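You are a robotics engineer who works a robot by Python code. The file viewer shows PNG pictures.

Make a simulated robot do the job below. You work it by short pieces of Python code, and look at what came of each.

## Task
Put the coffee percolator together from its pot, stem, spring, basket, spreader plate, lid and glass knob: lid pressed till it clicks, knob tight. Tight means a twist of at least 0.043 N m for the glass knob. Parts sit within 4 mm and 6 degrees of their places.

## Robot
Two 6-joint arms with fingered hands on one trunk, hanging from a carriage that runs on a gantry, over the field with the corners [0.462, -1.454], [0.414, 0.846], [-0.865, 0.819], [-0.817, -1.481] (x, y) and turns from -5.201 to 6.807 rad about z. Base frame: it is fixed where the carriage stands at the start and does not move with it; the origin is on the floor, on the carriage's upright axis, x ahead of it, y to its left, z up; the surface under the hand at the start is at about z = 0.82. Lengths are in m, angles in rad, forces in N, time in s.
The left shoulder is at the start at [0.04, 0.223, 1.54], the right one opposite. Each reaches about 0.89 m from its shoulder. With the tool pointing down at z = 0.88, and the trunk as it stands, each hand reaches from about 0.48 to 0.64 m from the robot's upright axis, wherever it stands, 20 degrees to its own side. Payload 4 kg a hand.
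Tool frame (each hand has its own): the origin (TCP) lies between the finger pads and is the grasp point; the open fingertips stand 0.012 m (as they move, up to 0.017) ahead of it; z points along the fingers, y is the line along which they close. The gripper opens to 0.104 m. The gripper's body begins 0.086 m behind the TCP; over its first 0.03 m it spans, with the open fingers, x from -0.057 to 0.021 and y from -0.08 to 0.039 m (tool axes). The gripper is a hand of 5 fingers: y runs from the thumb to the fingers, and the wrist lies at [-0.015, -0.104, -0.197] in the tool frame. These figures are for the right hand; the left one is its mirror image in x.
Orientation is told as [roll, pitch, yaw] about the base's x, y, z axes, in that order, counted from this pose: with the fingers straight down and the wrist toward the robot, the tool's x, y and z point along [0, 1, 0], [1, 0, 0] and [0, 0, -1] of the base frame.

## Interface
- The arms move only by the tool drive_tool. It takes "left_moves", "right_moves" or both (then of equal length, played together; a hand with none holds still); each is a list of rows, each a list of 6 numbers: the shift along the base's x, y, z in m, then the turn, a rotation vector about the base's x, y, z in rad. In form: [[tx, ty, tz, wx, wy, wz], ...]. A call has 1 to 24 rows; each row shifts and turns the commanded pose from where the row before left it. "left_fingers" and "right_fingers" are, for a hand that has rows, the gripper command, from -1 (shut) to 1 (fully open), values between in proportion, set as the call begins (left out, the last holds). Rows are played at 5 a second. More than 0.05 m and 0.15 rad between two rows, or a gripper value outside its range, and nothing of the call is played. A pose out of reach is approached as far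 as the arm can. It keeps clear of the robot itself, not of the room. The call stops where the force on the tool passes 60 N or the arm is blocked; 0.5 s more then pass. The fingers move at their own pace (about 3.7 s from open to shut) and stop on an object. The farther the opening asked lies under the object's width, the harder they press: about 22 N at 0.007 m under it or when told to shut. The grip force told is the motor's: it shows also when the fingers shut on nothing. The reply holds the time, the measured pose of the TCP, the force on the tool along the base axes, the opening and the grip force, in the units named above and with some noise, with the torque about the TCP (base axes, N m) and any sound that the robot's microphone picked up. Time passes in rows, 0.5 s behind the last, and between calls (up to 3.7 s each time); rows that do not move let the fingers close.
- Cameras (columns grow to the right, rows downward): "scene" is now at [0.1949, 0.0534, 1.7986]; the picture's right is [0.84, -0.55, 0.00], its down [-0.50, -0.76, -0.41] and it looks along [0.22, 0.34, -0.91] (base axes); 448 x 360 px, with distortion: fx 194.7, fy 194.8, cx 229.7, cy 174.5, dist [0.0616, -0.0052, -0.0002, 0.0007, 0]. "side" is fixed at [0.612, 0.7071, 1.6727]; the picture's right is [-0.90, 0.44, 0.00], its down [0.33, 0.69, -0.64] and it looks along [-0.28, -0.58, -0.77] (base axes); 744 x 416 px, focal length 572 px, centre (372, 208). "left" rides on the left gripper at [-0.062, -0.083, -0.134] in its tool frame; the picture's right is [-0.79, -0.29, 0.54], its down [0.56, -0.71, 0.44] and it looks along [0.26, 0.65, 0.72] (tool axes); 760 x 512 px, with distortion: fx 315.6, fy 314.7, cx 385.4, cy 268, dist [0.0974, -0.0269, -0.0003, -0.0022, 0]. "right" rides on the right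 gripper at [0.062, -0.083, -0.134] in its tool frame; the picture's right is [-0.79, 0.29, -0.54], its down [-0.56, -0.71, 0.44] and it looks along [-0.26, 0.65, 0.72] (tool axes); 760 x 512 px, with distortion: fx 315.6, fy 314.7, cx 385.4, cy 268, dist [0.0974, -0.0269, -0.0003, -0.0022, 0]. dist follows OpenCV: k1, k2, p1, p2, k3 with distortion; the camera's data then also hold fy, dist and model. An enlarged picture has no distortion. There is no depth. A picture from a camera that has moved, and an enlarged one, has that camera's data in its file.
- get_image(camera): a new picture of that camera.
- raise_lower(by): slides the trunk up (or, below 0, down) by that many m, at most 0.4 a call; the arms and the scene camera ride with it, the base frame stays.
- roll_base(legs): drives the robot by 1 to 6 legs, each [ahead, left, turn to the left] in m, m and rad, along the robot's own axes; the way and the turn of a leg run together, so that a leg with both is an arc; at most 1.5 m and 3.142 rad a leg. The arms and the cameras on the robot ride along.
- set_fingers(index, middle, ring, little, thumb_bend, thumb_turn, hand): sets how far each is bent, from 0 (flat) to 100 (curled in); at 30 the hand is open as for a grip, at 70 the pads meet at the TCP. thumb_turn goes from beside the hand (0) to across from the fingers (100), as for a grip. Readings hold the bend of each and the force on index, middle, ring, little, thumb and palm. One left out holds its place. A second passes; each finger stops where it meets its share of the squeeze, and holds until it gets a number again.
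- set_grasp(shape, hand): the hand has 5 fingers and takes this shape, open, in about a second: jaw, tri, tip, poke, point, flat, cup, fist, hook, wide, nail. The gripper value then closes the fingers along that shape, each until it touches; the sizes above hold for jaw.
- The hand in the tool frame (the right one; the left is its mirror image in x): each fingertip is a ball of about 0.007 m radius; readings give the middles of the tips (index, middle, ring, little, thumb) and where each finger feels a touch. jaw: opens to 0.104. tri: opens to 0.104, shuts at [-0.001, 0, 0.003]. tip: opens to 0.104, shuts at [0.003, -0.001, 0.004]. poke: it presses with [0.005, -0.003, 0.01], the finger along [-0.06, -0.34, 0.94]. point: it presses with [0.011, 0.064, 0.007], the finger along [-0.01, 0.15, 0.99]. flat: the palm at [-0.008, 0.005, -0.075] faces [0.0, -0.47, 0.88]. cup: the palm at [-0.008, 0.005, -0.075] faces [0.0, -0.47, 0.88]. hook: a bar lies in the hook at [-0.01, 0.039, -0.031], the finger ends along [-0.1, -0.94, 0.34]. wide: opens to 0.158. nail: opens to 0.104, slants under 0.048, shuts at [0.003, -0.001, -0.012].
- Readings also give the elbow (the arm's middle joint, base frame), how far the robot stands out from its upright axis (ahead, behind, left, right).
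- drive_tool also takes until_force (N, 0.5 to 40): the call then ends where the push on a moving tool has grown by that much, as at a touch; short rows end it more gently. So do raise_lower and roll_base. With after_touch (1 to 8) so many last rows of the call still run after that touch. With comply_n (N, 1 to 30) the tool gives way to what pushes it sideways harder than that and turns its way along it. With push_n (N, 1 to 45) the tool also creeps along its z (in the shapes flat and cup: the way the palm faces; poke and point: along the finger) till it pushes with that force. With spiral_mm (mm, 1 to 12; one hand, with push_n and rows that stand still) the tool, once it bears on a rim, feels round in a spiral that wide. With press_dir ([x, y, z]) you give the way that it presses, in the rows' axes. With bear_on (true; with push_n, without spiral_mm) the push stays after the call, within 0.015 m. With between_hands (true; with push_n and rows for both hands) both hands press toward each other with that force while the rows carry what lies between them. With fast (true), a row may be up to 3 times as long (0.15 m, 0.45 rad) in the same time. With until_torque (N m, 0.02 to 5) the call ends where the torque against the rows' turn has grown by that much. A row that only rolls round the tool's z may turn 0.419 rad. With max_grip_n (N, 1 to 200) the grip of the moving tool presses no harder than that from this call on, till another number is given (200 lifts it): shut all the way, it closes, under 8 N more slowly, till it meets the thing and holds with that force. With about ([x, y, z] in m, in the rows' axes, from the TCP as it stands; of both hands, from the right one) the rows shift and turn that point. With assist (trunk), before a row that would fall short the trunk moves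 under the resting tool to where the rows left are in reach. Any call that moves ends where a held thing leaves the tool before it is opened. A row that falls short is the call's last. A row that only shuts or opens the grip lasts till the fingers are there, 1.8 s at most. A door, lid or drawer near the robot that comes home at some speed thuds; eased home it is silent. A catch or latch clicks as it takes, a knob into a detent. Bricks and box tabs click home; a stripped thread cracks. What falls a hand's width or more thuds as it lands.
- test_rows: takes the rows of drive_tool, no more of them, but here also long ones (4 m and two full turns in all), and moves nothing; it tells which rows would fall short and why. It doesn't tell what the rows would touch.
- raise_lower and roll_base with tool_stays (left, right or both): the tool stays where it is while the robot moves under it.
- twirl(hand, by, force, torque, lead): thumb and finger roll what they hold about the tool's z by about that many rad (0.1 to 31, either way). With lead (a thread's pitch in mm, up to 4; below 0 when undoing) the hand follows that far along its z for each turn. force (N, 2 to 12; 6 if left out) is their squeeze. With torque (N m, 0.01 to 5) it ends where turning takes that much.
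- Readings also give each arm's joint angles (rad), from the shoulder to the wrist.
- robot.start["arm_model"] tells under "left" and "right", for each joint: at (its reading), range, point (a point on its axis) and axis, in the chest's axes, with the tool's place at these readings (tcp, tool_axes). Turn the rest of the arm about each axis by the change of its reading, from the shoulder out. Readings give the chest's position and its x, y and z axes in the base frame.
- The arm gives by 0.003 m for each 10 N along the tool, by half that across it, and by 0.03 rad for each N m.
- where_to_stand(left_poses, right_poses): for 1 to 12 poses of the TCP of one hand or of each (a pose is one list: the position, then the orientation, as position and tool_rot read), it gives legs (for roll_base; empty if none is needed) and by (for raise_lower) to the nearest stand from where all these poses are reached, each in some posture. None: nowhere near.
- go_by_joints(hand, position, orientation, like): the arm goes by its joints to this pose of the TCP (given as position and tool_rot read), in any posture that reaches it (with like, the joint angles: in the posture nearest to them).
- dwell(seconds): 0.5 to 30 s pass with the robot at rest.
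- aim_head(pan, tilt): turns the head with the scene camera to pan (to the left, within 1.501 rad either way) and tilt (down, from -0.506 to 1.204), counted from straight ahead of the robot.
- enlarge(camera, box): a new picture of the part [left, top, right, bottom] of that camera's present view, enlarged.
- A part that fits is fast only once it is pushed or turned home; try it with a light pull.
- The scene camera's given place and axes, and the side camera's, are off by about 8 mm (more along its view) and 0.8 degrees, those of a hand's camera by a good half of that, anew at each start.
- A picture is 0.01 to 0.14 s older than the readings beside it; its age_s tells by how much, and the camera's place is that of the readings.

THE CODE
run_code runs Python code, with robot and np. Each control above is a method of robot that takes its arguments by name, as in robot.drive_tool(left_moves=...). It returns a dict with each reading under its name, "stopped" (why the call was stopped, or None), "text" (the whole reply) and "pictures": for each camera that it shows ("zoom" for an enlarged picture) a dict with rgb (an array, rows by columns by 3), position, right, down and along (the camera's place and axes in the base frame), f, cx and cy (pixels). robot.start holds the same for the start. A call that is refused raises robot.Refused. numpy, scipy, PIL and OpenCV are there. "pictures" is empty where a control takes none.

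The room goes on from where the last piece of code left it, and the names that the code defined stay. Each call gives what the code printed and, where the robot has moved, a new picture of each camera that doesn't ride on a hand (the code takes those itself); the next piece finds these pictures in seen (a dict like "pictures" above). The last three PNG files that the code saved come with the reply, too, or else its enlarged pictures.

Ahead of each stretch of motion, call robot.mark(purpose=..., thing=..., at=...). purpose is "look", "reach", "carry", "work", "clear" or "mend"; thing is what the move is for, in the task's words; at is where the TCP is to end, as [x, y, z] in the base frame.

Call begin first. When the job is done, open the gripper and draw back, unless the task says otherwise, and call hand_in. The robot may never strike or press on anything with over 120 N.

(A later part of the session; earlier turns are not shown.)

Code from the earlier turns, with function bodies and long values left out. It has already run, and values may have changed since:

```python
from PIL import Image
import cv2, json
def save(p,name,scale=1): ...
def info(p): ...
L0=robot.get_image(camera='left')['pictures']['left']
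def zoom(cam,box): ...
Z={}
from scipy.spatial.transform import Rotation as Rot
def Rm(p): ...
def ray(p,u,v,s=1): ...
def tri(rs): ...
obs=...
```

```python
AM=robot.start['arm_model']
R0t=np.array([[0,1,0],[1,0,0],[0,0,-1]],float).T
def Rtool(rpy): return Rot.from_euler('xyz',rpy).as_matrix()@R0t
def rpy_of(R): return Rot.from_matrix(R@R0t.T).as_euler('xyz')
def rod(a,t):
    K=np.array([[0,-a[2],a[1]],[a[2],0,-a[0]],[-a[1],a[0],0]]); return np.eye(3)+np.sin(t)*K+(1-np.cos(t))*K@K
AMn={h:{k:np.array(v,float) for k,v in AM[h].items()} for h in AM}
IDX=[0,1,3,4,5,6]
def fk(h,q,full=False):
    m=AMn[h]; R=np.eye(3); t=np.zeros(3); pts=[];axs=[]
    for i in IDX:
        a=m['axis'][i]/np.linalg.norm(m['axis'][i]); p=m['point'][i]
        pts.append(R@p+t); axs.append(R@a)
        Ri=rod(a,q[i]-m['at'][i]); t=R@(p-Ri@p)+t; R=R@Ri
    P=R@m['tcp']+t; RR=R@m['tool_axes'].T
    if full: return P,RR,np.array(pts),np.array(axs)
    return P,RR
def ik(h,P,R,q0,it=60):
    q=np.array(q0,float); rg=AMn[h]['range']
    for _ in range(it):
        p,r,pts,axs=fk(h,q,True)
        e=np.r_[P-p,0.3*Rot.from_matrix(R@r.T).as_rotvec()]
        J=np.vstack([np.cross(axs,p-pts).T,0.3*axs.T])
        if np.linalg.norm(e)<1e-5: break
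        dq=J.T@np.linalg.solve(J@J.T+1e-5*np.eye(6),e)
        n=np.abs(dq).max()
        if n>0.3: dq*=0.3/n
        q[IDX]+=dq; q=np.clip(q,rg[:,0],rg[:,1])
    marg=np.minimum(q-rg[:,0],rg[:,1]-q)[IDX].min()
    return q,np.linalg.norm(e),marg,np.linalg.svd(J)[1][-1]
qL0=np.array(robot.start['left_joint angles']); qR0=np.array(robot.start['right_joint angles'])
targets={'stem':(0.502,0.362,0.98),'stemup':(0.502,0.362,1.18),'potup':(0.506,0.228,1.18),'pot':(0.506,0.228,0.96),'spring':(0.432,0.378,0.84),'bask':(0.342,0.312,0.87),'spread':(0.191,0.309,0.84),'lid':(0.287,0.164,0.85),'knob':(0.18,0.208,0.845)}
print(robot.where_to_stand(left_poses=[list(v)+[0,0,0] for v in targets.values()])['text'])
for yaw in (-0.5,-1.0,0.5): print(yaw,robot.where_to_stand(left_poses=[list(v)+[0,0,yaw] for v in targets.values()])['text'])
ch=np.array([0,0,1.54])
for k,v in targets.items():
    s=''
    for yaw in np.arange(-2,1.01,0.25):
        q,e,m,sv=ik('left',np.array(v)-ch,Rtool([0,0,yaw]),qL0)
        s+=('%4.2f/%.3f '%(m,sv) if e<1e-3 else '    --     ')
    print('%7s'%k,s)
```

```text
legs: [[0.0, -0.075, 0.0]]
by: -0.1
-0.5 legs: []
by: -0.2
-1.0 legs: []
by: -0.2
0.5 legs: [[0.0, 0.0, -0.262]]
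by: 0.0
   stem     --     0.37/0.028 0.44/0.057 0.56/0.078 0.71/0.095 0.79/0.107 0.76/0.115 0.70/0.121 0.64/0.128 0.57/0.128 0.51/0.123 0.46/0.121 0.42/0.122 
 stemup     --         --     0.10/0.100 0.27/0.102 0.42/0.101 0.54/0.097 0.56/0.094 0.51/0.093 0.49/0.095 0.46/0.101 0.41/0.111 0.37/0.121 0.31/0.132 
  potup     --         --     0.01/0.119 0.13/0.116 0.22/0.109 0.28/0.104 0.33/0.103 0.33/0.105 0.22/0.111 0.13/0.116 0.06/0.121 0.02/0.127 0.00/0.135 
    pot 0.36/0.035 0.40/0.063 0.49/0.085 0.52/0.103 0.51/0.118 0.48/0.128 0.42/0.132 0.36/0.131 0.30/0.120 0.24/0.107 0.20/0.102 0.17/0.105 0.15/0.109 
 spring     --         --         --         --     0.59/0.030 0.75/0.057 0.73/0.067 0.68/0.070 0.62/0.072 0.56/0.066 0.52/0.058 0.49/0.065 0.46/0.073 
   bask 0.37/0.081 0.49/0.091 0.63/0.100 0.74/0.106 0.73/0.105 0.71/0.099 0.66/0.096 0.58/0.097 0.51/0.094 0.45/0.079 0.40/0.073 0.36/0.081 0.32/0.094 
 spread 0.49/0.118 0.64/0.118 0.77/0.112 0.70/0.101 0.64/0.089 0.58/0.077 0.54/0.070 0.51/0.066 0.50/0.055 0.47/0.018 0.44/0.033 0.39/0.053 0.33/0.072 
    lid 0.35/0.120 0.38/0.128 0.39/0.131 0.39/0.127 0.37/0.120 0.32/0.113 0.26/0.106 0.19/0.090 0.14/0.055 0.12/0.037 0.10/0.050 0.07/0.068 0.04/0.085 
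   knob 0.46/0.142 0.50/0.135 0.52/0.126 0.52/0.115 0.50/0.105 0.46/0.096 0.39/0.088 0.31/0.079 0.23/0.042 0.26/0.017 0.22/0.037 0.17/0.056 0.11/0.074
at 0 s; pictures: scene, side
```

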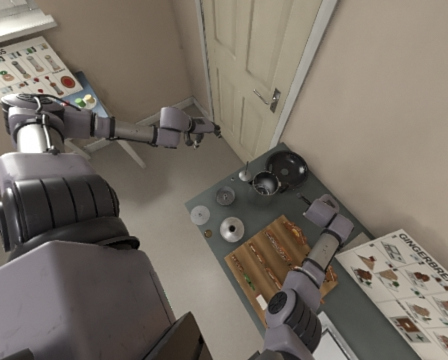

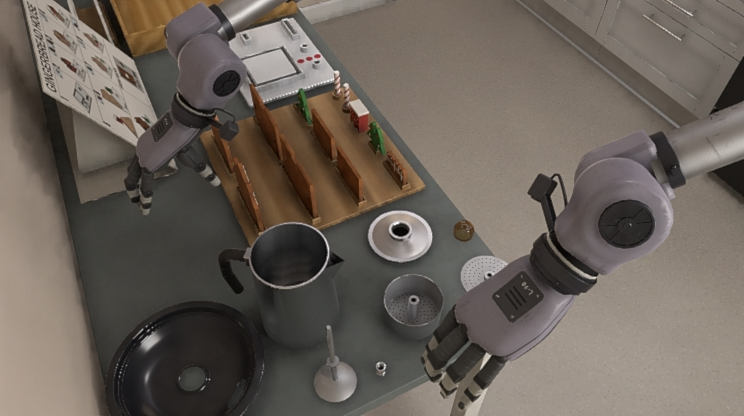

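```python
P0=np.array(robot.start['left_position'])
def test_path(pts,P=None,yaw0=0):
    P=P0.copy() if P is None else np.array(P); rows=[]; y=yaw0
    for p in pts:
        rows.append(list(np.array(p[:3])-P)+[0,0,p[3]-y]); P=np.array(p[:3]); y=p[3]
    return robot.test_rows(left_moves=[[float(x) for x in r] for r in rows])['text']
for yaw in (0,-0.4,-0.7,-1.0):
    print('== yaw',yaw)
    for k,v in targets.items():
        print(k, test_path([(v[0],v[1],max(v[2],1.09),yaw),(*v,yaw)]).replace('\n',' | '), ik('left',np.array(v)-ch,Rtool([0,0,yaw]),qL0)[0])
```

```text
95, 0.958], [0.565, 0.214, 0.957], [0.573, 0.233, 0.961], [0.579, 0.257, 0.979], [0.452, 0.251, 0.959]] [ 0.1049 -0.0016  0.      1.4787  0.2815 -0.9956 -0.4823]
spring every row is in reach | left fingertips at the last pose, as now bent (base frame): [[0.482, 0.345, 0.838], [0.491, 0.364, 0.837], [0.499, 0.383, 0.841], [0.505, 0.407, 0.859], [0.378, 0.401, 0.839]] [ 0.0788  0.309   0.      1.059   0.8803 -0.67   -0.9092]
bask every row is in reach | left fingertips at the last pose, as now bent (base frame): [[0.392, 0.279, 0.868], [0.401, 0.298, 0.867], [0.409, 0.317, 0.871], [0.415, 0.341, 0.889], [0.288, 0.335, 0.869]] [-0.2904  0.227   0.      1.5557  0.6059 -0.6955 -0.6242]
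spread left hand would fall short: row 1 (row 1: the arm can't take that pose from this posture; short by 0.241 m and 0.367 rad; another posture of the arm reaches the last pose; with assist the robot looks for a place from which the rows are in reach) | left fingertips at the last pose, as now bent (base frame): [[0.241, 0.276, 0.838], [0.25, 0.295, 0.837], [0.258, 0.314, 0.841], [0.264, 0.338, 0.859], [0.137, 0.332, 0.839]] [-0.6258  0.2469  0.      1.6431  0.7614 -0.4596 -0.7878]
lid left hand would fall short: row 1, 2 (row 1: the arm would meet the robot's body; short by 0.049 m and 0.052 rad; another posture of the arm reaches the last pose; with assist the robot looks for a place from which the rows are in reach) | left fingertips at the last pose, as now bent (base frame): [[0.337, 0.131, 0.848], [0.346, 0.15, 0.847], [0.354, 0.169, 0.851], [0.36, 0.193, 0.869], [0.233, 0.187, 0.849]] [-0.4095 -0.1677  0.      1.5877  0.2555 -0.6143 -0.6796]
knob left hand would fall short: row 1 (row 1: the arm can't take that pose from this posture; short by 0.302 m and 0.332 rad; another posture of the arm reaches the last pose; with assist the robot looks for a place from which the rows are in reach) | left fingertips at the last pose, as now bent (base frame): [[0.23, 0.175, 0.843], [0.239, 0.194, 0.842], [0.247, 0.213, 0.846], [0.253, 0.237, 0.864], [0.126, 0.231, 0.844]] [-0.6598 -0.0443  0.      1.7071  0.4804 -0.4992 -0.7978]
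== yaw -0.7
stem every row is in reach | left fingertips at the last pose, as now bent (base frame): [[0.54, 0.316, 0.978], [0.554, 0.331, 0.977], [0.568, 0.348, 0.981], [0.58, 0.368, 0.999], [0.457, 0.4, 0.979]] [ 0.1836  0.3853  0.      1.381   0.8604 -1.1311 -0.8788]
stemup every row is in reach | left fingertips at the last pose, as now bent (base frame): [[0.54, 0.316, 1.178], [0.554, 0.331, 1.177], [0.568, 0.348, 1.181], [0.58, 0.368, 1.199], [0.457, 0.4, 1.179]] [ 0.2097  0.6287  0.      1.8984  0.9878 -1.4565 -0.433 ]
potup every row is in reach | left fingertips at the last pose, as now bent (base frame): [[0.544, 0.182, 1.178], [0.558, 0.197, 1.177], [0.572, 0.214, 1.181], [0.584, 0.234, 1.199], [0.461, 0.266, 1.179]] [ 0.2751  0.1084  0.      1.997   0.509  -1.7154 -0.4814]
pot every row is in reach | left fingertips at the last pose, as now bent (base frame): [[0.544, 0.182, 0.958], [0.558, 0.197, 0.957], [0.572, 0.214, 0.961], [0.584, 0.234, 0.979], [0.461, 0.266, 0.959]] [ 0.1641  0.0658  0.      1.4336  0.5152 -1.1209 -0.8076]
spring every row is in reach | left fingertips at the last pose, as now bent (base frame): [[0.47, 0.332, 0.838], [0.484, 0.347, 0.837], [0.498, 0.364, 0.841], [0.51, 0.384, 0.859], [0.387, 0.416, 0.839]] [ 0.1873  0.3499  0.      0.9131  1.0774 -0.8516 -1.3268]
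bask every row is in reach | left fingertips at the last pose, as now bent (base frame): [[0.38, 0.266, 0.868], [0.394, 0.281, 0.867], [0.408, 0.298, 0.871], [0.42, 0.318, 0.889], [0.297, 0.35, 0.869]] [-0.2329  0.2977  0.      1.5177  0.8552 -0.851  -0.994 ]
spread left hand would fall short: row 1 (row 1: the arm can't take that pose from this posture; short by 0.242 m and 0.628 rad; another posture of the arm reaches the last pose; with assist the robot looks for a place from which the rows are in reach) | left fingertips at the last pose, as now bent (base frame): [[0.229, 0.263, 0.838], [0.243, 0.278, 0.837], [0.257, 0.295, 0.841], [0.269, 0.315, 0.859], [0.146, 0.347, 0.839]] [-0.5812  0.332   0.      1.6298  1.0119 -0.6333 -1.1596]
lid left hand would fall short: row 1, 2 (row 1: the arm would meet the robot's body; short by 0.016 m and 0.035 rad; another posture of the arm reaches the last pose; with assist the robot looks for a place from which the rows are in reach) | left fingertips at the last pose, as now bent (base frame): [[0.325, 0.118, 0.848], [0.339, 0.133, 0.847], [0.353, 0.15, 0.851], [0.365, 0.17, 0.869], [0.242, 0.202, 0.849]] [-0.3645 -0.0902  0.      1.6012  0.4832 -0.8014 -1.0161]
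knob left hand would fall short: row 1 (row 1: the arm can't take that pose from this posture; short by 0.309 m and 0.611 rad; another posture of the arm reaches the last pose; with assist the robot looks for a place from which the rows are in reach) | left fingertips at the last pose, as now bent (base frame): [[0.218, 0.162, 0.843], [0.232, 0.177, 0.842], [0.246, 0.194, 0.846], [0.258, 0.214, 0.864], [0.135, 0.246, 0.844]] [-0.6206  0.0424  0.      1.7225  0.6911 -0.6856 -1.1193]
== yaw -1.0
stem every row is in reach | left fingertips at the last pose, as now bent (base frame): [[0.525, 0.307, 0.978], [0.543, 0.318, 0.977], [0.561, 0.329, 0.981], [0.579, 0.345, 0.999], [0.471, 0.411, 0.979]] [ 0.2935  0.3984  0.      1.238   0.9805 -1.2973 -1.2165]
stemup every row is in reach | left fingertips at the last pose, as now bent (base frame): [[0.525, 0.307, 1.178], [0.543, 0.318, 1.177], [0.561, 0.329, 1.181], [0.579, 0.345, 1.199], [0.471, 0.411, 1.179]] [ 0.3025  0.629   0.      1.7828  1.1558 -1.5835 -0.7419]
potup every row is in reach | left fingertips at the last pose, as now bent (base frame): [[0.529, 0.173, 1.178], [0.547, 0.184, 1.177], [0.565, 0.195, 1.181], [0.583, 0.211, 1.199], [0.475, 0.277, 1.179]] [ 0.3349  0.1815  0.      1.9208  0.7337 -1.7897 -0.6878]
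pot every row is in reach | left fingertips at the last pose, as now bent (base frame): [[0.529, 0.173, 0.958], [0.547, 0.184, 0.957], [0.565, 0.195, 0.961], [0.583, 0.211, 0.979], [0.475, 0.277, 0.959]] [ 0.2495  0.1085  0.      1.3363  0.6747 -1.2669 -1.1099]
spring every row is in reach | left fingertips at the last pose, as now bent (base frame): [[0.455, 0.323, 0.838], [0.473, 0.334, 0.837], [0.491, 0.345, 0.841], [0.509, 0.361, 0.859], [0.401, 0.427, 0.839]] [ 0.3733  0.3582  0.      0.6265  1.1367 -1.0274 -1.7259]
bask every row is in reach | left fingertips at the last pose, as now bent (base frame): [[0.365, 0.257, 0.868], [0.383, 0.268, 0.867], [0.401, 0.279, 0.871], [0.419, 0.295, 0.889], [0.311, 0.361, 0.869]] [-0.15    0.3335  0.      1.4415  0.9902 -1.0401 -1.3065]
spread left hand would fall short: row 1 (row 1: the arm can't take that pose from this posture; short by 0.244 m and 0.908 rad; another posture of the arm reaches the last pose; with assist the robot looks for a place from which the rows are in reach) | left fingertips at the last pose, as now bent (base frame): [[0.214, 0.254, 0.838], [0.232, 0.265, 0.837], [0.25, 0.276, 0.841], [0.268, 0.292, 0.859], [0.16, 0.358, 0.839]] [-0.5145  0.3774  0.      1.5894  1.1199 -0.8363 -1.4398]
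lid every row is in reach | left fingertips at the last pose, as now bent (base frame): [[0.31, 0.109, 0.848], [0.328, 0.12, 0.847], [0.346, 0.131, 0.851], [0.364, 0.147, 0.869], [0.256, 0.213, 0.849]] [-0.2991 -0.0347  0.      1.5736  0.6134 -0.9954 -1.2843]
knob left hand would fall short: row 1 (row 1: the arm can't take that pose from this posture; short by 0.313 m and 0.89 rad; another posture of the arm reaches the last pose; with assist the robot looks for a place from which the rows are in reach) | left fingertips at the last pose, as now bent (base frame): [[0.203, 0.153, 0.843], [0.221, 0.164, 0.842], [0.239, 0.175, 0.846], [0.257, 0.191, 0.864], [0.149, 0.257, 0.844]] [-0.5617  0.0996  0.      1.7076  0.797  -0.8858 -1.3708]
at 0 s; pictures: scene, side
```

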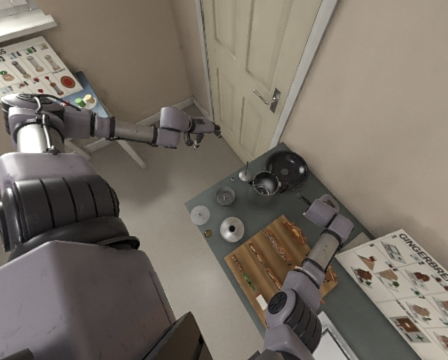

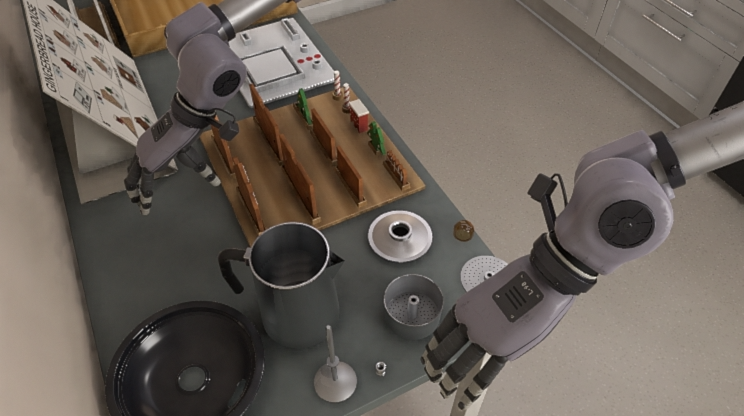

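```python
for p in (robot.start['pictures']['left'],L0,Z['l_stem'],Z['l_spr']): print(p['position'],p['right'],p['along'])
r=robot.get_image(camera='left'); print(r.keys()); print(r['text'])
def short(t): return t.split('left fingertips')[0]
for y in (-0.8,-1.0):
    up=(0.506,0.228,1.08,y)
    print(short(test_path([(0.502,0.362,1.04,y),(0.502,0.362,0.98,y),(0.502,0.362,1.18,y),(0.506,0.228,1.18,y),(0.506,0.228,0.96,y),up,(0.432,0.378,1.03,y),(0.432,0.378,0.835,y)])))
    print(short(test_path([up,(0.342,0.312,1.08,y),(0.342,0.312,0.87,y)])))
    print(short(test_path([up,(0.37,0.27,1.05,y),(0.22,0.30,0.93,y),(0.191,0.309,0.9,y),(0.191,0.309,0.84,y)])))
    print(short(test_path([up,(0.36,0.19,1.05,y),(0.287,0.164,0.93,y),(0.287,0.164,0.84,y)])))
    print(short(test_path([up,(0.37,0.22,1.05,y),(0.2,0.21,0.92,y),(0.18,0.208,0.89,y),(0.18,0.208,0.84,y)])))
r=robot.test_rows(left_moves=[[0,0,0,0,0,0]]); print(r.keys(), r['text'])
```

```text
[0.2936 0.4424 1.224 ] [-0.2907 -0.7882 -0.5424] [ 0.6461  0.2563 -0.7189]
[0.2936 0.4424 1.224 ] [-0.2907 -0.7882 -0.5424] [ 0.6461  0.2563 -0.7189]
[0.2936 0.4424 1.224 ] [-0.2907 -0.7882 -0.5424] [ 0.6461  0.2563 -0.7189]
[0.2936 0.4424 1.224 ] [-0.2907 -0.7882 -0.5424] [ 0.6461  0.2563 -0.7189]
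dict_keys(['stopped', 'text', 'taken', 'pictures'])
taken
every row is in reach

every row is in reach

every row is in reach

every row is in reach

every row is in reach

every row is in reach

every row is in reach

every row is in reach

every row is in reach

every row is in reach

dict_keys(['stopped', 'text', 'every row is in reach', 'left fingertips at the last pose, as now bent (base frame)', 'pictures']) every row is in reach
left fingertips at the last pose, as now bent (base frame): [[0.433, 0.492, 1.086], [0.434, 0.513, 1.085], [0.434, 0.534, 1.089], [0.43, 0.558, 1.107], [0.316, 0.503, 1.087]]
at 0 s; pictures: scene, side
```

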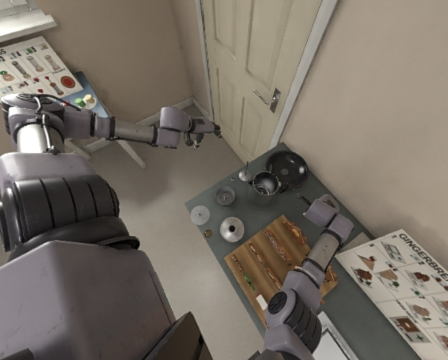

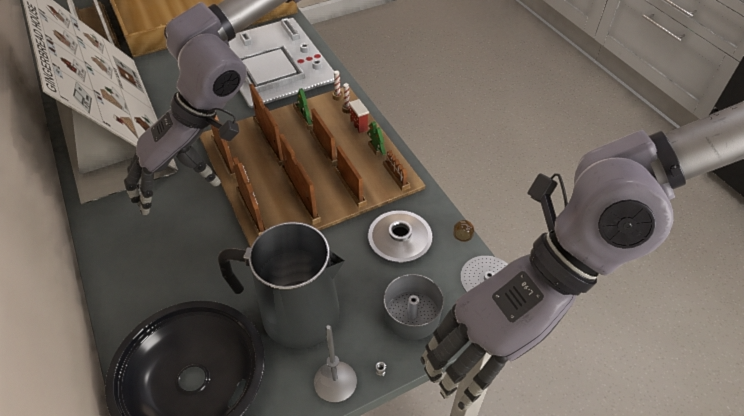

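```python
from scipy.ndimage import map_coordinates, gaussian_filter
CORR={c:np.zeros(6) for c in ('side','scene','left','right')}
SIG={'side':(0.006,0.010),'scene':(0.006,0.010),'left':(0.0035,0.006),'right':(0.0035,0.006)}
VIEWS={}; JIT={}
def orth(R):
    u,s,vt=np.linalg.svd(R); return u@vt
def addview(name,cam,p):
    VIEWS[name]=dict(cam=cam,P=np.array(p['position'],float),R=orth(Rm(p))); JIT[name]=np.zeros(6)
def vpose(name,corr=None,jit=None):
    v=VIEWS[name]; c=(corr or CORR)[v['cam']]+(jit or JIT)[name]
    return v['P']+v['R']@c[:3], v['R']@Rot.from_rotvec(c[3:]).as_matrix()
def nproj(name,X,corr=None,jit=None):
    P,R=vpose(name,corr,jit); c=(np.atleast_2d(X)-P)@R; return c[:,:2]/c[:,2:]
def topix(p,n):
    n=np.atleast_2d(n)
    if 'dist' in p:
        n=cv2.projectPoints(np.c_[n,np.ones(len(n))],np.zeros(3),np.zeros(3),np.eye(3),np.array(p['dist']))[0][:,0]
    return n*[p['f'],p.get('fy',p['f'])]+[p['cx'],p['cy']]
def tonorm(p,uv):
    n=(np.atleast_2d(uv).astype(float)-[p['cx'],p['cy']])/[p['f'],p.get('fy',p['f'])]
    if 'dist' in p: n=cv2.undistortPoints(n[:,None,:],np.eye(3),np.array(p['dist']))[:,0]
    return n
SP=robot.start['pictures']
addview('s','side',SP['side']); addview('h0','scene',SP['scene']); addview('l0','left',SP['left']); addview('r0','right',SP['right'])
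def tips(r,h='left'):
    return np.array(r[h+'_position'])+np.array(r[h+'_fingertips'])@Rtool(r[h+'_tool_rot']).T
def overlay(p,view,name,s=1.5,pts=(),curves=(),balls=(),px=()):
    im=cv2.resize(p['rgb'],None,fx=s,fy=s,interpolation=cv2.INTER_CUBIC).copy()
    def I(u): return tuple(int(np.clip(round((x*s-0.5)*16),-1e6,1e6)) for x in u)
    for X in pts:
        u=topix(p,nproj(view,X))[0]; cv2.circle(im,I(u),32,(255,0,0),-1,cv2.LINE_AA,4)
    for C in curves:
        for u in topix(p,nproj(view,C)): cv2.circle(im,I(u),14,(0,255,0),-1,cv2.LINE_AA,4)
    P,R=vpose(view)
    for X,r in balls:
        d=X-P; a=np.cross(d,[0,0,1]); a/=np.linalg.norm(a); b=np.cross(d,a); b/=np.linalg.norm(b); t=np.linspace(0,2*np.pi,36)[:,None]
        for u in topix(p,nproj(view,X+r*(a*np.cos(t)+b*np.sin(t)))): cv2.circle(im,I(u),14,(0,255,255),-1,cv2.LINE_AA,4)
    for u in px: cv2.circle(im,I(u),12,(255,0,0),-1,cv2.LINE_AA,4)
    if name: Image.fromarray(im).save(name)
    return im
Z['l_f']=zoom('left',[280,190,420,290]); Z['l_t']=zoom('left',[350,400,500,500])
overlay(Z['s_rh'],'s','a.png',balls=[(X,0.007) for X in tips(robot.start,'right')])
overlay(Z['h_lh'],'h0','b.png',2.5,balls=[(X,0.007) for X in tips(robot.start)])
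Image.fromarray(np.hstack([overlay(Z[k],'l0',None,1,balls=[(X,0.007) for X in tips(robot.start)]) for k in ('l_f','l_t')])).save('c.png')
```

```text
at 0 s; pictures: a.png, b.png, c.png
```

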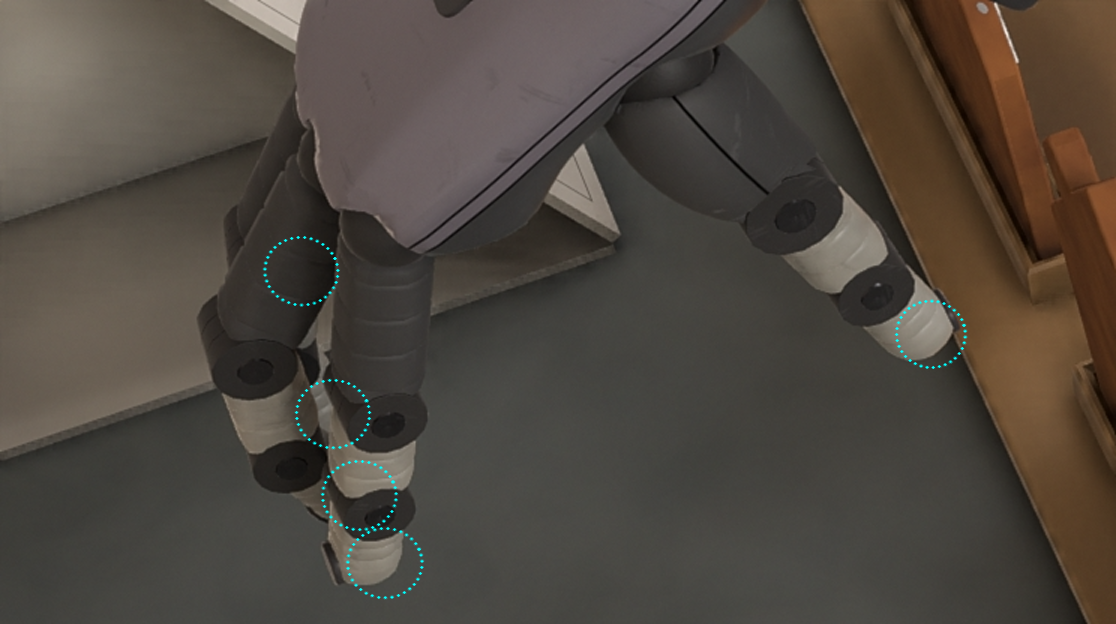

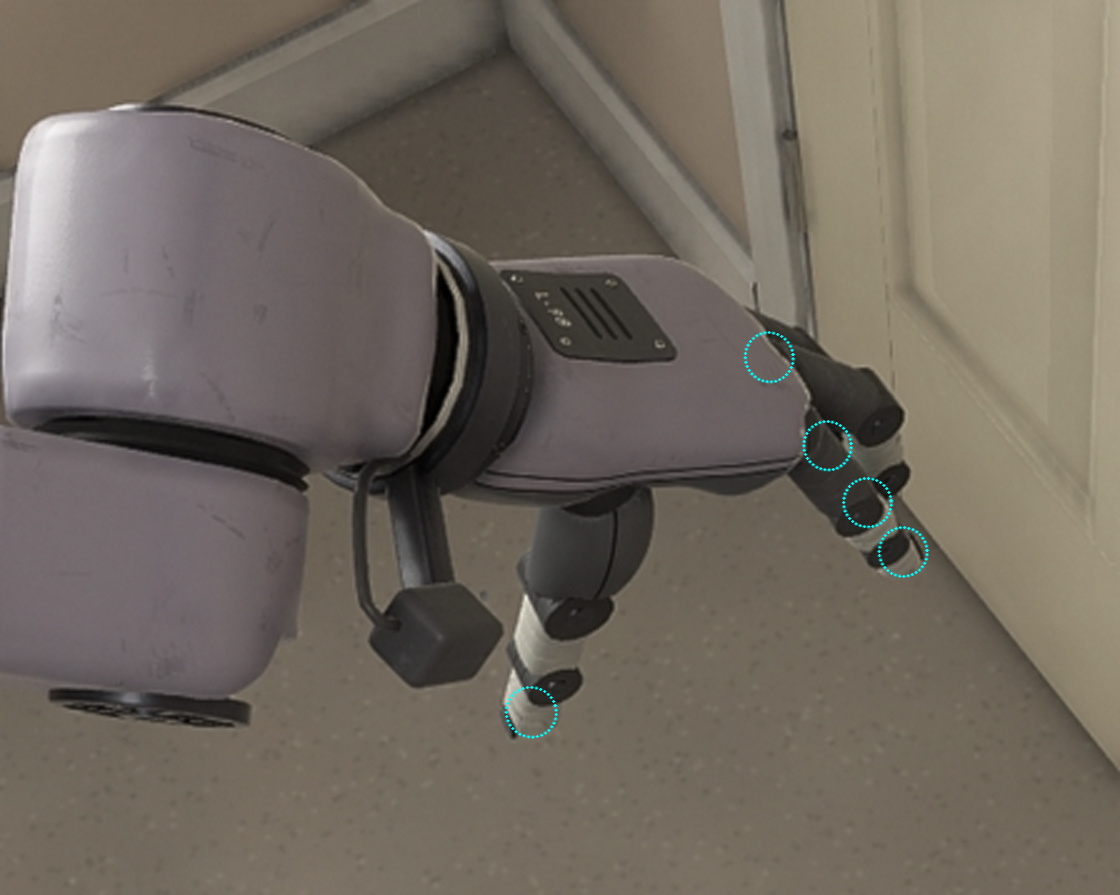

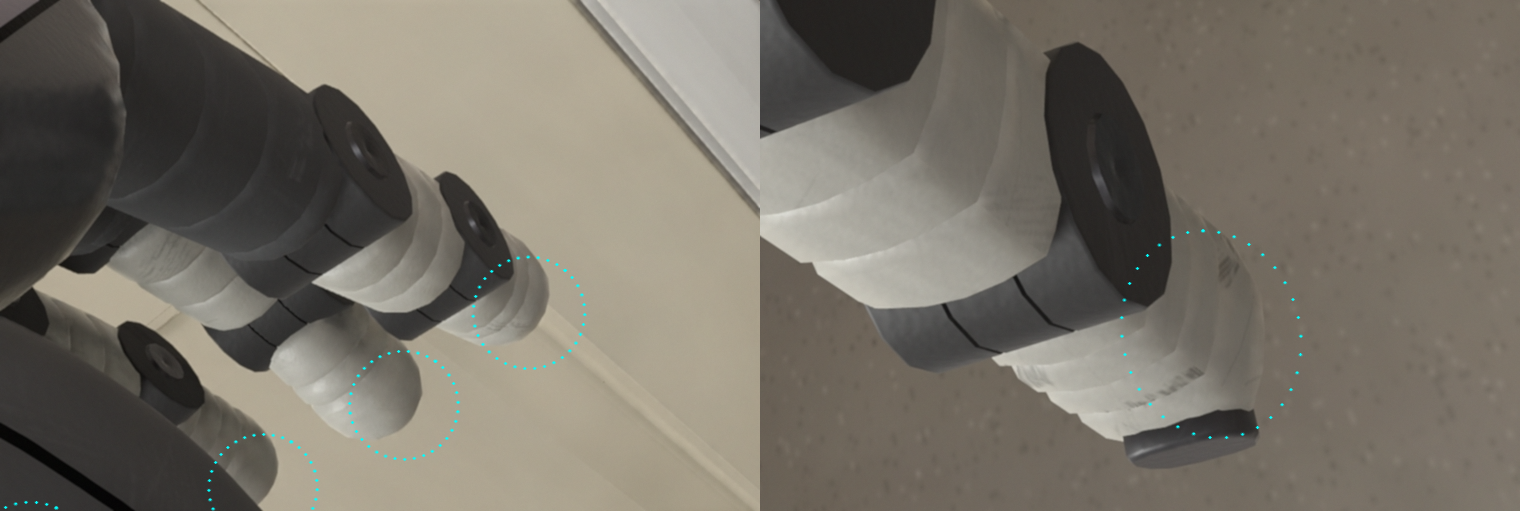

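```python
PAR={}; OBS=[]; HP={}
def setax(n,x,y): PAR[n]=np.array([x,y],float)
def setc(n,z,r): PAR[n]=np.array([z,r],float)
setax('stem',.5023,.3625); setax('spring',.4323,.378); setax('bask',.342,.312); setax('spread',.191,.309); setax('lid',.287,.164); setax('knob',.18,.208); setax('pot',.5066,.228)
setc('stem.tip',1.002,.0027); setc('stem.col',.901,.009); setc('stem.foot',.829,.033); setc('spring.top',.846,.0073)
setc('bask.tube',.879,.0083); setc('spread.hub',.846,.009); setc('lid.col',.8586,.02); setc('knob.c',.8487,.019); setc('pot.rim',.9957,.057)
PAR['spout']=np.array([.4394,.273,.998])
HP['l0']=(np.array(robot.start['left_position']),Rtool(robot.start['left_tool_rot']))
def cen(n,par=None):
    par=par or PAR; return np.r_[par[n.split('.')[0]],par[n][0]]
def circ(n,N=60):
    t=np.linspace(0,2*np.pi,N,endpoint=False); return cen(n)+PAR[n][1]*np.c_[np.cos(t),np.sin(t),0*t]
def ring(c,r,N=60):
    t=np.linspace(0,2*np.pi,N,endpoint=False); return np.array(c)+r*np.c_[np.cos(t),np.sin(t),0*t]
def pobs(view,p,uv,s,kind,ref,sig=0.0004,pose=None):
    OBS.append(dict(view=view,kind=kind,ref=ref,n=tonorm(p,np.array(uv)/s),sig=sig,pose=pose))
vw={'s':'s','h':'h0','l':'l0'}
mp={'stemtip':'stem.tip','collar':'stem.col','spring':'spring.top','foot':'stem.foot','bask':'bask.tube','spread':'spread.hub','lid':'lid.col','knob':'knob.c','pot':'pot.rim'}
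for k,o in obs.items():
    for n,u,v,s in o:
        if k=='spout': pobs(vw[n[0]],Z[n],(u,v),s,'free','spout',0.0005)
        else: pobs(vw[n[0]],Z[n],(u,v),s,'cen',mp[k],0.003 if k in('foot','pot','knob') else 0.0004)
tl=tips(robot.start); tr=tips(robot.start,'right')
pobs('s',Z['s_rh'],(368,551),1.5,'known',tr[0],0.0012); pobs('s',Z['s_rh'],(918,326),1.5,'known',tr[4],0.0012)
pobs('h0',Z['h_lh'],(897,553),2.5,'known',tl[0],0.0012); pobs('h0',Z['h_lh'],(531,714),2.5,'known',tl[4],0.0012)
pobs('s',Z['s_lh'],(512,552),1.5,'known',tl[3],0.0012)
pobs('l0',Z['l_f'],(494,290),1,'known',tl[0],0.0012); pobs('l0',Z['l_f'],(368,385),1,'known',tl[1],0.0012); pobs('l0',Z['l_t'],(412,338),1,'known',tl[4],0.0012)
for nm,a,b in (('sc8',(1053,170),(565,341)),('scI',(887,303),(659,344)),('scK',(985,436),(611,283))):
    X,_=tri([ray(Z['s_bask'],*a,1.5),ray(Z['h_lh'],*b,2.5)]); PAR[nm]=(X-HP['l0'][0])@HP['l0'][1]
    pobs('s',Z['s_bask'],a,1.5,'hand',nm,0.0005,'l0'); pobs('h0',Z['h_lh'],b,2.5,'hand',nm,0.0005,'l0')
def resid(o,par,pose):
    P,R=pose; k=o['kind']
    if k=='edge':
        c=cen(o['ref'],par); r=par[o['ref']][1]
        d=np.c_[o['n'],np.ones(len(o['n']))]@R.T; d/=np.linalg.norm(d,axis=1)[:,None]
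        X=P+d*((c[2]-P[2])/d[:,2])[:,None]; e=X-c; rr=np.linalg.norm(e,axis=1); e/=rr[:,None]
        t=np.c_[-e[:,1],e[:,0],0*rr]; m=np.cross(d,t); m/=np.linalg.norm(m,axis=1)[:,None]
        return (rr-r)*np.abs((m*e).sum(1))/o['sig']
    X={'cen':lambda:cen(o['ref'],par),'free':lambda:par[o['ref']],'known':lambda:o['ref'],'hand':lambda:HP[o['pose']][0]+HP[o['pose']][1]@par[o['ref']]}[k]()
    c=(X-P)@R; return (c[:2]-o['n'][0]*c[2])/o['sig']
JS={'side':(1e-6,1e-6),'scene':(0.0004,0.0007),'left':(0.0005,0.001),'right':(0.0005,0.001)}
def solve(it=6,verbose=True):
    global COV,OFF
    blocks=[('c',c) for c in CORR]+[('j',v) for v in JIT]+[('p',n) for n in PAR]
    st={'c':CORR,'j':JIT,'p':PAR}; OFF={}; N=0
    for b in blocks: OFF[b]=N; N+=len(st[b[0]][b[1]])
    for _ in range(it):
        H=np.zeros((N,N)); g=np.zeros(N)
        for b in blocks:
            x=st[b[0]][b[1]]; i=OFF[b]+np.arange(len(x))
            if b[0]=='p': H[i,i]+=1/0.03**2; continue
            s=np.repeat(SIG[b[1]] if b[0]=='c' else JS[VIEWS[b[1]]['cam']],3); H[i,i]+=1/s**2; g[i]+=x/s**2
        for o in OBS:
            dep=[('j',o['view'])]
            if o['kind']!='known': dep.append(('p',o['ref']))
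            if o['kind'] in('cen','edge'): dep.append(('p',o['ref'].split('.')[0]))
            r0=resid(o,PAR,vpose(o['view'])); J=[];I=[]
            for b in dep:
                x=st[b[0]][b[1]]
                for k in range(len(x)):
                    x[k]+=1e-6; J.append((resid(o,PAR,vpose(o['view']))-r0)/1e-6); x[k]-=1e-6; I.append(OFF[b]+k)
            J+=J[:6]; I+=list(OFF[('c',VIEWS[o['view']]['cam'])]+np.arange(6))
            J=np.array(J).T; H[np.ix_(I,I)]+=J.T@J; g[I]+=J.T@r0
        dx=-np.linalg.solve(H,g)
        for b in blocks: x=st[b[0]][b[1]]; x+=dx[OFF[b]:OFF[b]+len(x)]
    COV=np.linalg.inv(H); sd=np.sqrt(np.diag(COV))
    if verbose:
        for b in blocks:
            if b[0]!='j': x=st[b[0]][b[1]]; print(b[1],x,'+-',np.round(1000*sd[OFF[b]:OFF[b]+len(x)],1))
def report(th=0.0):
    for i,o in enumerate(OBS):
        r=resid(o,PAR,vpose(o['view']))*o['sig']*1000; e=np.sqrt((r**2).mean())
        if e>th: print(i,o['view'],o['kind'],o['ref'],len(r),round(e,2), r.round(2) if len(r)==2 else '')
solve(); report(0.4)
```

```text
side [ 0.0074  0.0034 -0.0023  0.0006 -0.0029  0.0006] +- [2.2 2.9 2.  3.7 2.6 2.8]
scene [ 0.001  -0.0007 -0.0145 -0.002   0.0025 -0.0032] +- [2.8 3.9 3.1 4.4 3.1 2.9]
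left [ 0.0038  0.0026  0.004   0.0027  0.0018 -0.0014] +- [1.  1.3 1.4 4.3 3.5 3.7]
right [0. 0. 0. 0. 0. 0.] +- [3.5 3.5 3.5 6.  6.  6. ]
stem [0.5027 0.3625] +- [0.7 0.7]
spring [0.4321 0.3777] +- [0.8 0.7]
bask [0.341  0.3121] +- [0.9 0.8]
spread [0.1871 0.3081] +- [1.4 1. ]
lid [0.2848 0.1606] +- [1.3 1.2]
knob [0.1762 0.2054] +- [2.8 2.6]
pot [0.5076 0.227 ] +- [2.3 2.7]
stem.tip [0.9978 0.0027] +- [ 1.3 30. ]
stem.col [0.896 0.009] +- [ 2. 30.]
stem.foot [0.8233 0.033 ] +- [ 4.6 30. ]
spring.top [0.8412 0.0073] +- [ 2.5 30. ]
bask.tube [0.8724 0.0083] +- [ 2.3 30. ]
spread.hub [0.8373 0.009 ] +- [ 2.9 30. ]
lid.col [0.8496 0.02  ] +- [ 2.9 30. ]
knob.c [0.8387 0.019 ] +- [ 6. 30.]
pot.rim [0.9914 0.057 ] +- [ 4.7 30. ]
spout [0.4395 0.2728 0.9937] +- [0.7 0.9 1.6]
sc8 [ 0.0054 -0.0218 -0.1329] +- [0.9 0.9 1.4]
scI [ 0.0056  0.003  -0.1148] +- [0.9 0.8 1.3]
scK [ 0.0297  0.0025 -0.1145] +- [0.9 0.9 1.4]
10 h0 cen stem.foot 2 0.56 [-0.35  0.71]
11 l0 cen stem.foot 2 1.28 [-1.8  -0.21]
25 s known [0.5633 0.0252 0.9791] 2 0.93 [-1.04 -0.79]
26 h0 known [0.4333 0.4913 1.0847] 2 0.91 [-0.16  1.27]
28 s known [0.4298 0.5579 1.1054] 2 0.54 [0.29 0.7 ]
31 l0 known [0.3157 0.5024 1.0855] 2 0.43 [-0.55 -0.24]
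at 0 s; pictures: none, as the robot has not moved
```

```python
SZ={'side':(744,416),'scene':(448,360),'left':(760,512),'right':(760,512)}
def zoomat(view,X,margin=1.3):
    cam=VIEWS[view]['cam']; W,Hh=SZ[cam]; u=topix(SP[cam],nproj(view,X)); lo=np.maximum(u.min(0),0); hi=np.minimum(u.max(0),[W,Hh])
    if (hi<=lo).any() and len(u)>1: return None
    c=(lo+hi)/2; k=min(1,max((hi-lo)[0]*margin/W,(hi-lo)[1]*margin/Hh,1/6)); hw=np.array([W,Hh])*k/2
    c=np.clip(c,hw,np.array([W,Hh])-hw)
    return zoom(cam,list(np.maximum(np.floor(c-hw),0))+list(np.minimum(np.ceil(c+hw),[W,Hh])))
def findedge(view,p,c,r,pol=1,win=0.003,dr=0.001,arc=None,N=90,thr=0.3):
    g=gaussian_filter(np.sqrt(p['rgb'].astype(float).mean(2)),1.0); Hh,W=g.shape
    P,_=vpose(view); t=np.linspace(-np.pi,np.pi,N,endpoint=False) if arc is None else np.radians(np.linspace(arc[0],arc[1],N))
    t=t+np.arctan2(P[1]-c[1],P[0]-c[0]); E=np.c_[np.cos(t),np.sin(t),0*t]; T=np.c_[-np.sin(t),np.cos(t),0*t]
    sc=p['f']/np.linalg.norm(P-c); gy,gx=np.gradient(g); best=(-1e9,)
    w=int(np.ceil(win*sc)); stp=max(1,w//25); sh=np.array([(a,b) for a in range(-w,w+1,stp) for b in range(-w,w+1,stp)])
    for rr in r+np.arange(-dr,dr+1e-9,max(1/sc,dr/12)) if dr>0 else [r]:
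        if rr<=0: continue
        u=topix(p,nproj(view,c+rr*E)); tt=topix(p,nproj(view,c+rr*E+1e-5*T))-u; n=np.c_[tt[:,1],-tt[:,0]]; n/=np.linalg.norm(n,axis=1)[:,None]
        n*=np.sign(((topix(p,nproj(view,c+(rr+1e-5)*E))-u)*n).sum(1))[:,None]
        q=np.floor(u[None]+sh[:,None]).astype(int); ok=(q[...,0]>=0)&(q[...,0]<W)&(q[...,1]>=0)&(q[...,1]<Hh)
        qx=np.clip(q[...,0],0,W-1); qy=np.clip(q[...,1],0,Hh-1)
        s=gx[qy,qx]*n[:,0]+gy[qy,qx]*n[:,1]; s=np.abs(s) if pol==0 else -pol*s
        s=(np.tanh(s/0.8)*ok).sum(1); i=s.argmax()
        if s[i]>best[0]: best=(s[i],u+sh[i],n,rr)
    _,u,n,rr=best; d=np.arange(-3,3.01,0.1); Q=u[:,None]+d[None,:,None]*n[:,None]-0.5
    s=map_coordinates(gx,[Q[...,1],Q[...,0]],order=3)*n[:,:1]+map_coordinates(gy,[Q[...,1],Q[...,0]],order=3)*n[:,1:]; s=np.abs(s) if pol==0 else -pol*s
    i=s.argmax(1); m=s.max(1); ok=(i>0)&(i<len(d)-1)&(m>thr*np.percentile(m,85))&(m>0.05)&(u[:,0]>3)&(u[:,0]<W-3)&(u[:,1]>3)&(u[:,1]<Hh-3); off=d[i]
    A=np.c_[np.ones(N),np.cos(t),np.sin(t),np.cos(2*t),np.sin(2*t)]; k=ok.copy()
    for th in (2,1.3,1.0):
        co=np.linalg.solve(A[k].T@A[k]+np.diag([1e-3,1e-3,1e-3,1,1]),A[k].T@off[k]); k=ok&(np.abs(A@co-off)<th)
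    return (u+off[:,None]*n)[k],rr
TILES=[]
def tile(p,px,label=''):
    im=p['rgb']; 
    if len(px)<2: return
    lo=px.min(0); hi=px.max(0); c=(lo+hi)/2; h=max((hi-lo).max()*0.65,25); s=190/h
    M=np.array([[s,0,190-0.5-s*(c[0]-0.5)],[0,s,190-0.5-s*(c[1]-0.5)]]); o=cv2.warpAffine(im,M,(380,380),flags=cv2.INTER_CUBIC)
    for u in px[::2]: cv2.circle(o,tuple(int(round(x*16)) for x in (u-c)*s+189.5),14,(255,0,0),-1,cv2.LINE_AA,4)
    cv2.putText(o,label,(4,16),0,0.5,(0,255,0),1); TILES.append(o)
def showtiles(name='a.png',nc=4):
    T=TILES+[np.zeros((380,380,3),np.uint8)]*(-len(TILES)%nc)
    Image.fromarray(np.vstack([np.hstack(T[i:i+nc]) for i in range(0,len(T),nc)])).save(name); TILES.clear()
PICS={}
def edge(view,ref,pol=1,win=0.003,dr=0.001,arc=None,sig=0.00012,p=None):
    p=p or zoomat(view,circ(ref))
    if p is None: print(view,ref,'out of view'); return
    PICS[(view,ref)]=p
    px,rr=findedge(view,p,cen(ref),PAR[ref][1],pol,win,dr,arc)
    tile(p,px,'%s %s %d r%.1f'%(view,ref,len(px),rr*1000))
    if len(px)<15: return
    drop(view,ref)
    OBS.append(dict(view=view,kind='edge',ref=ref,n=tonorm(p,px),sig=sig*np.sqrt(45)))
def drop(view,ref): OBS[:]=[o for o in OBS if not(o['view']==view and isinstance(o['ref'],str) and o['ref']==ref)]
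setc('bask.rim',.8724,.047); setc('spread.rim',.822,.047); setc('lid.rim',.832,.058); setc('bask.hole',.8724,.004); setc('spread.hole',.8373,.004)
for v in ('s','h0'):
    edge(v,'pot.rim',1,0.004,0.003); edge(v,'bask.rim',1,0.003,0.003); edge(v,'spread.rim',1,0.004,0.003); edge(v,'lid.rim',1,0.005,0.004)
    edge(v,'stem.foot',1,0.003,0.003); edge(v,'bask.hole',-1,0.001); edge(v,'spread.hole',-1,0.001); edge(v,'lid.col',0,0.001,0.002)
edge('l0','pot.rim',1,0.004,0.003); edge('l0','stem.foot',1,0.003,0.003); edge('l0','bask.rim',1,0.003,0.003); edge('l0','spring.top',1,0.001,0.001)
showtiles()
```

```text
at 0 s; pictures: a.png
```

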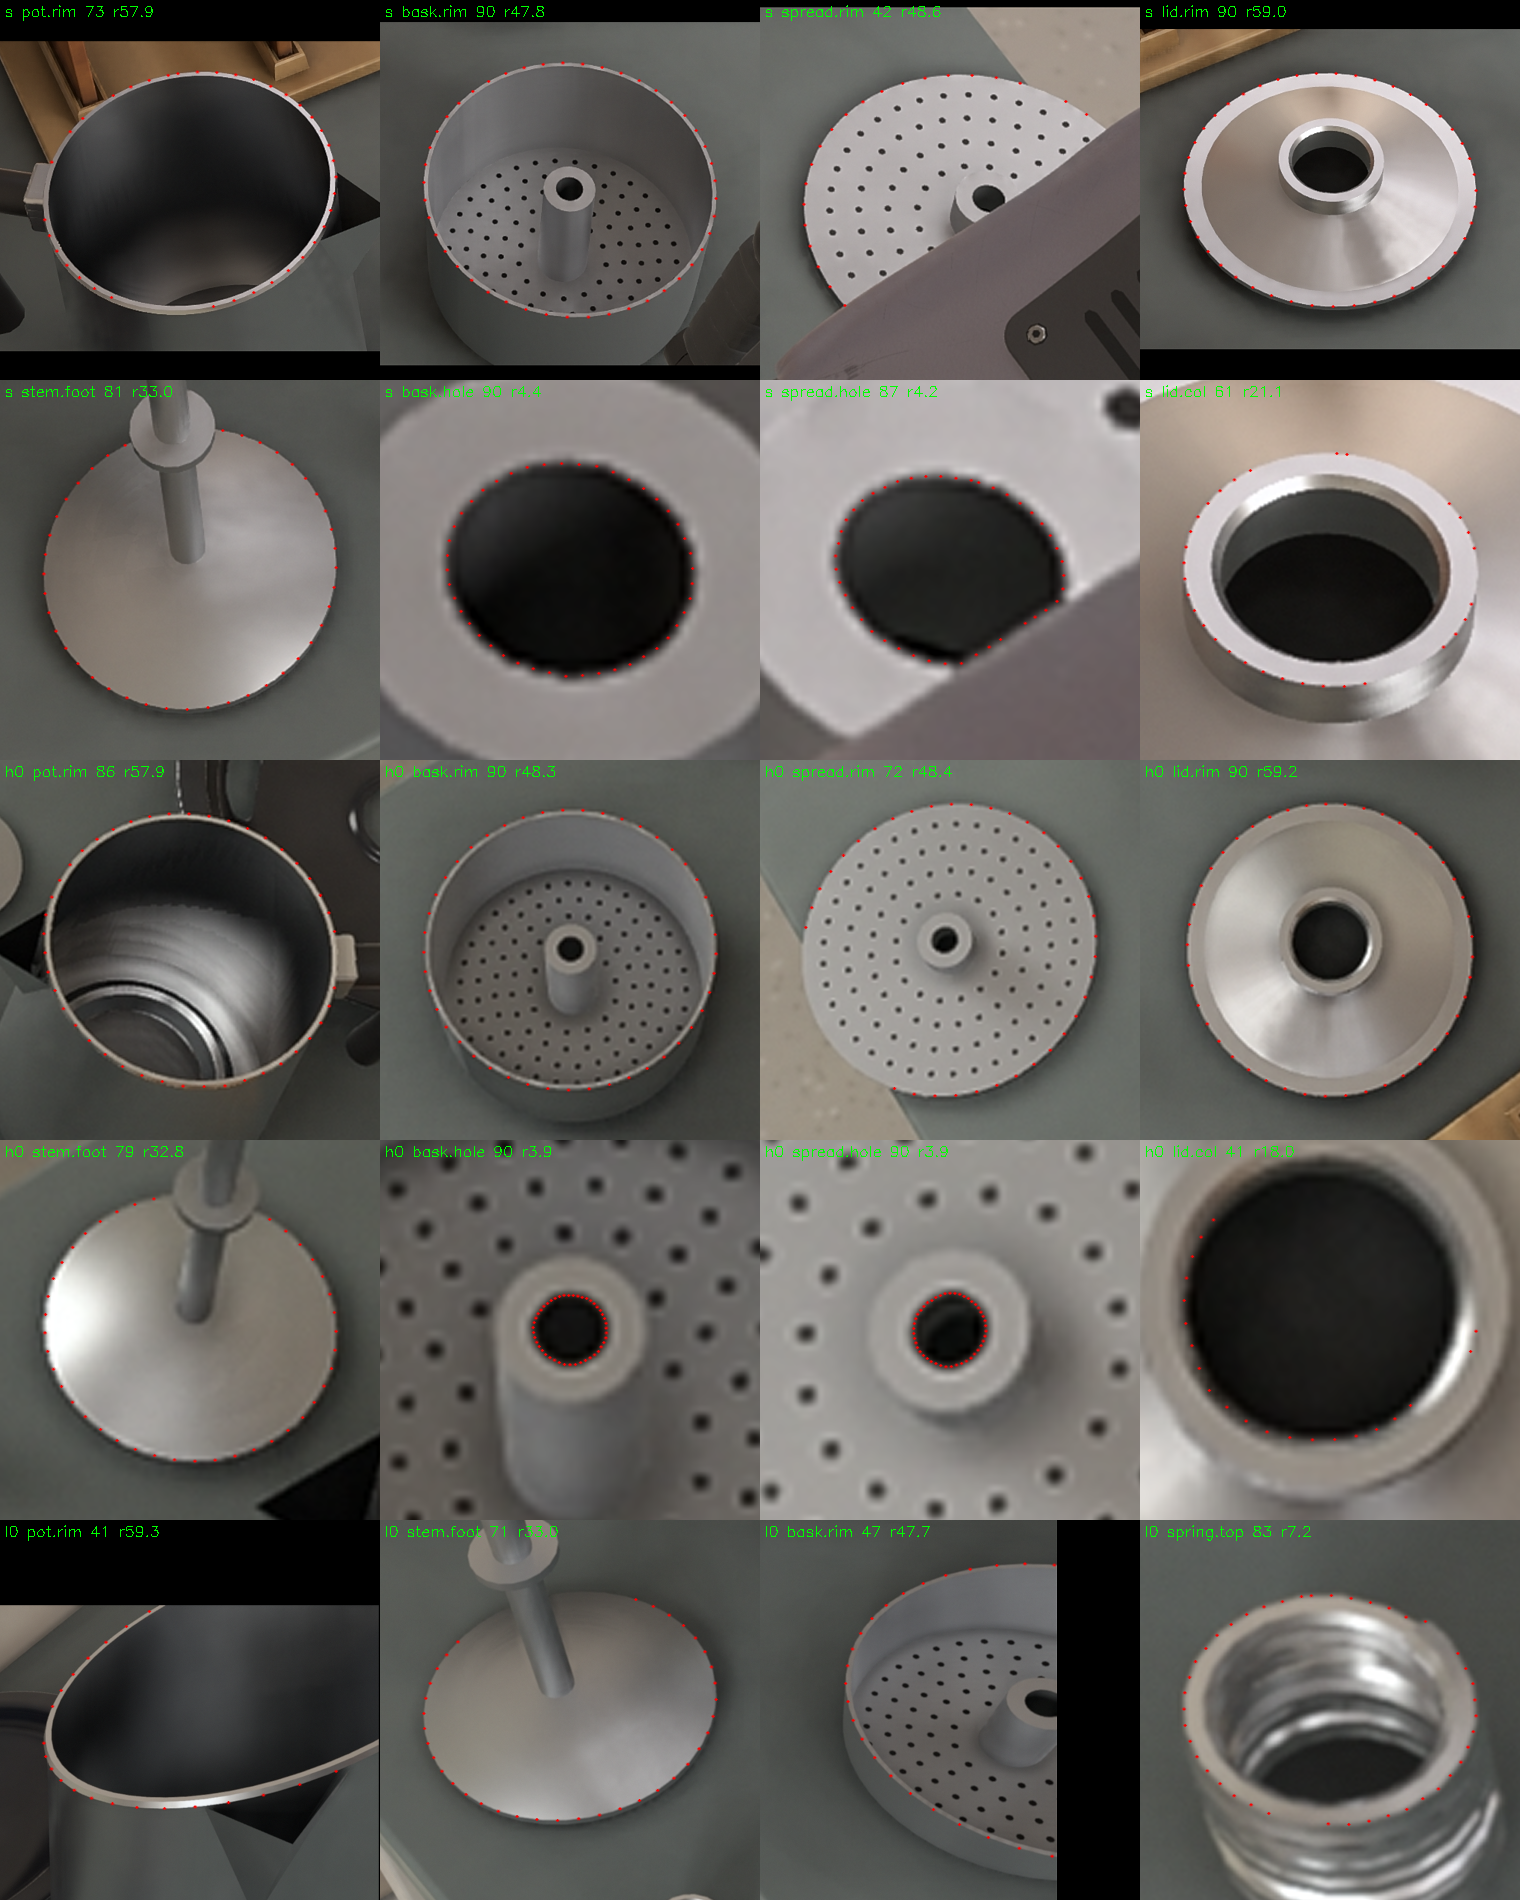

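```python
for v in ('s','h0','l0'): drop(v,'pot.rim')
drop('h0','lid.col'); pobs('h0',Z['h_lid'],(735.5,503),2.5,'cen','lid.col',0.0005); drop('s','spread.hole')
del PAR['pot.rim']; setc('pot.in',.991,.056)
for v in ('s','h0','l0'):
    edge(v,'pot.in',-1,0.003,0.002); edge(v,'stem.tip',1,0.001,0.0005); edge(v,'stem.col',0,0.001,0.001)
edge('s','spring.top',1,0.001,0.0005); edge('h0','spring.top',1,0.001,0.0005); edge('s','bask.tube',1,0.001,0.0005)
showtiles(); solve(); report(0.15)
```

```text
side [ 0.0082  0.0031 -0.0004  0.     -0.004   0.0005] +- [1.2 1.4 1.7 1.4 1.6 1.7]
scene [ 0.0018  0.0014 -0.0141  0.0011  0.0019 -0.0044] +- [1.3 1.6 2.3 1.8 1.4 2.2]
left [ 0.0045  0.0029  0.0041  0.0049 -0.0018 -0.0032] +- [0.8 0.9 1.  2.2 1.9 2.4]
right [0. 0. 0. 0. 0. 0.] +- [3.5 3.5 3.5 6.  6.  6. ]
stem [0.5028 0.3632] +- [0.5 0.6]
spring [0.4327 0.3785] +- [0.5 0.5]
bask [0.3414 0.3124] +- [0.6 0.6]
spread [0.1881 0.3083] +- [1.  0.7]
lid [0.2854 0.1611] +- [0.9 0.9]
knob [0.1773 0.2058] +- [2.6 2.5]
pot [0.5074 0.2281] +- [0.5 0.9]
stem.tip [0.9994 0.0025] +- [1.1 0.1]
stem.col [0.8975 0.0087] +- [1.5 0.1]
stem.foot [0.8275 0.0328] +- [1.8 0.1]
spring.top [0.8428 0.0073] +- [1.7 0.1]
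bask.tube [0.8731 0.0085] +- [1.6 0.1]
spread.hub [0.8382 0.009 ] +- [ 1.8 30. ]
lid.col [0.8505 0.0209] +- [1.8 0.1]
knob.c [0.8394 0.019 ] +- [ 5.4 30. ]
spout [0.4398 0.2732 0.9944] +- [0.6 0.8 1.4]
sc8 [ 0.0052 -0.0217 -0.1332] +- [0.8 0.7 1. ]
scI [ 0.0054  0.0031 -0.1152] +- [0.7 0.7 1. ]
scK [ 0.0295  0.0026 -0.115 ] +- [0.8 0.7 1. ]
bask.rim [0.8749 0.0478] +- [1.6 0.2]
spread.rim [0.827  0.0486] +- [1.8 0.2]
lid.rim [0.8332 0.0587] +- [1.8 0.2]
bask.hole [0.8731 0.0042] +- [1.6 0.1]
spread.hole [0.8379 0.004 ] +- [1.8 0.1]
pot.in [0.9961 0.0555] +- [1.2 0.2]
0 h0 cen bask.tube 2 0.26 [-0.18  0.32]
7 s known [0.6801 0.0369 0.9777] 2 0.45 [-0.44 -0.47]
8 s known [0.5633 0.0252 0.9791] 2 1.24 [-1.32 -1.15]
9 h0 known [0.4333 0.4913 1.0847] 2 1.33 [-0.2   1.87]
10 h0 known [0.3157 0.5024 1.0855] 2 0.36 [-0.36  0.36]
11 s known [0.4298 0.5579 1.1054] 2 0.98 [0.36 1.34]
12 l0 known [0.4333 0.4913 1.0847] 2 0.42 [0.07 0.58]
13 l0 known [0.434  0.5123 1.0839] 2 0.39 [-0.    0.55]
14 l0 known [0.3157 0.5024 1.0855] 2 0.63 [-0.9  -0.04]
27 h0 edge bask.rim 90 0.19 
30 h0 edge stem.foot 79 0.33 
31 h0 edge bask.hole 90 0.16 
34 l0 edge bask.rim 47 0.17 
35 l0 edge spring.top 83 0.27 
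36 h0 cen lid.col 2 0.26 [-0.28  0.24]
39 s edge stem.col 76 0.3 
41 h0 edge stem.tip 49 0.29 
42 h0 edge stem.col 48 1.66 
45 l0 edge stem.col 76 0.36 
46 s edge spring.top 82 0.17 
47 h0 edge spring.top 80 0.42
at 0 s; pictures: a.png
```

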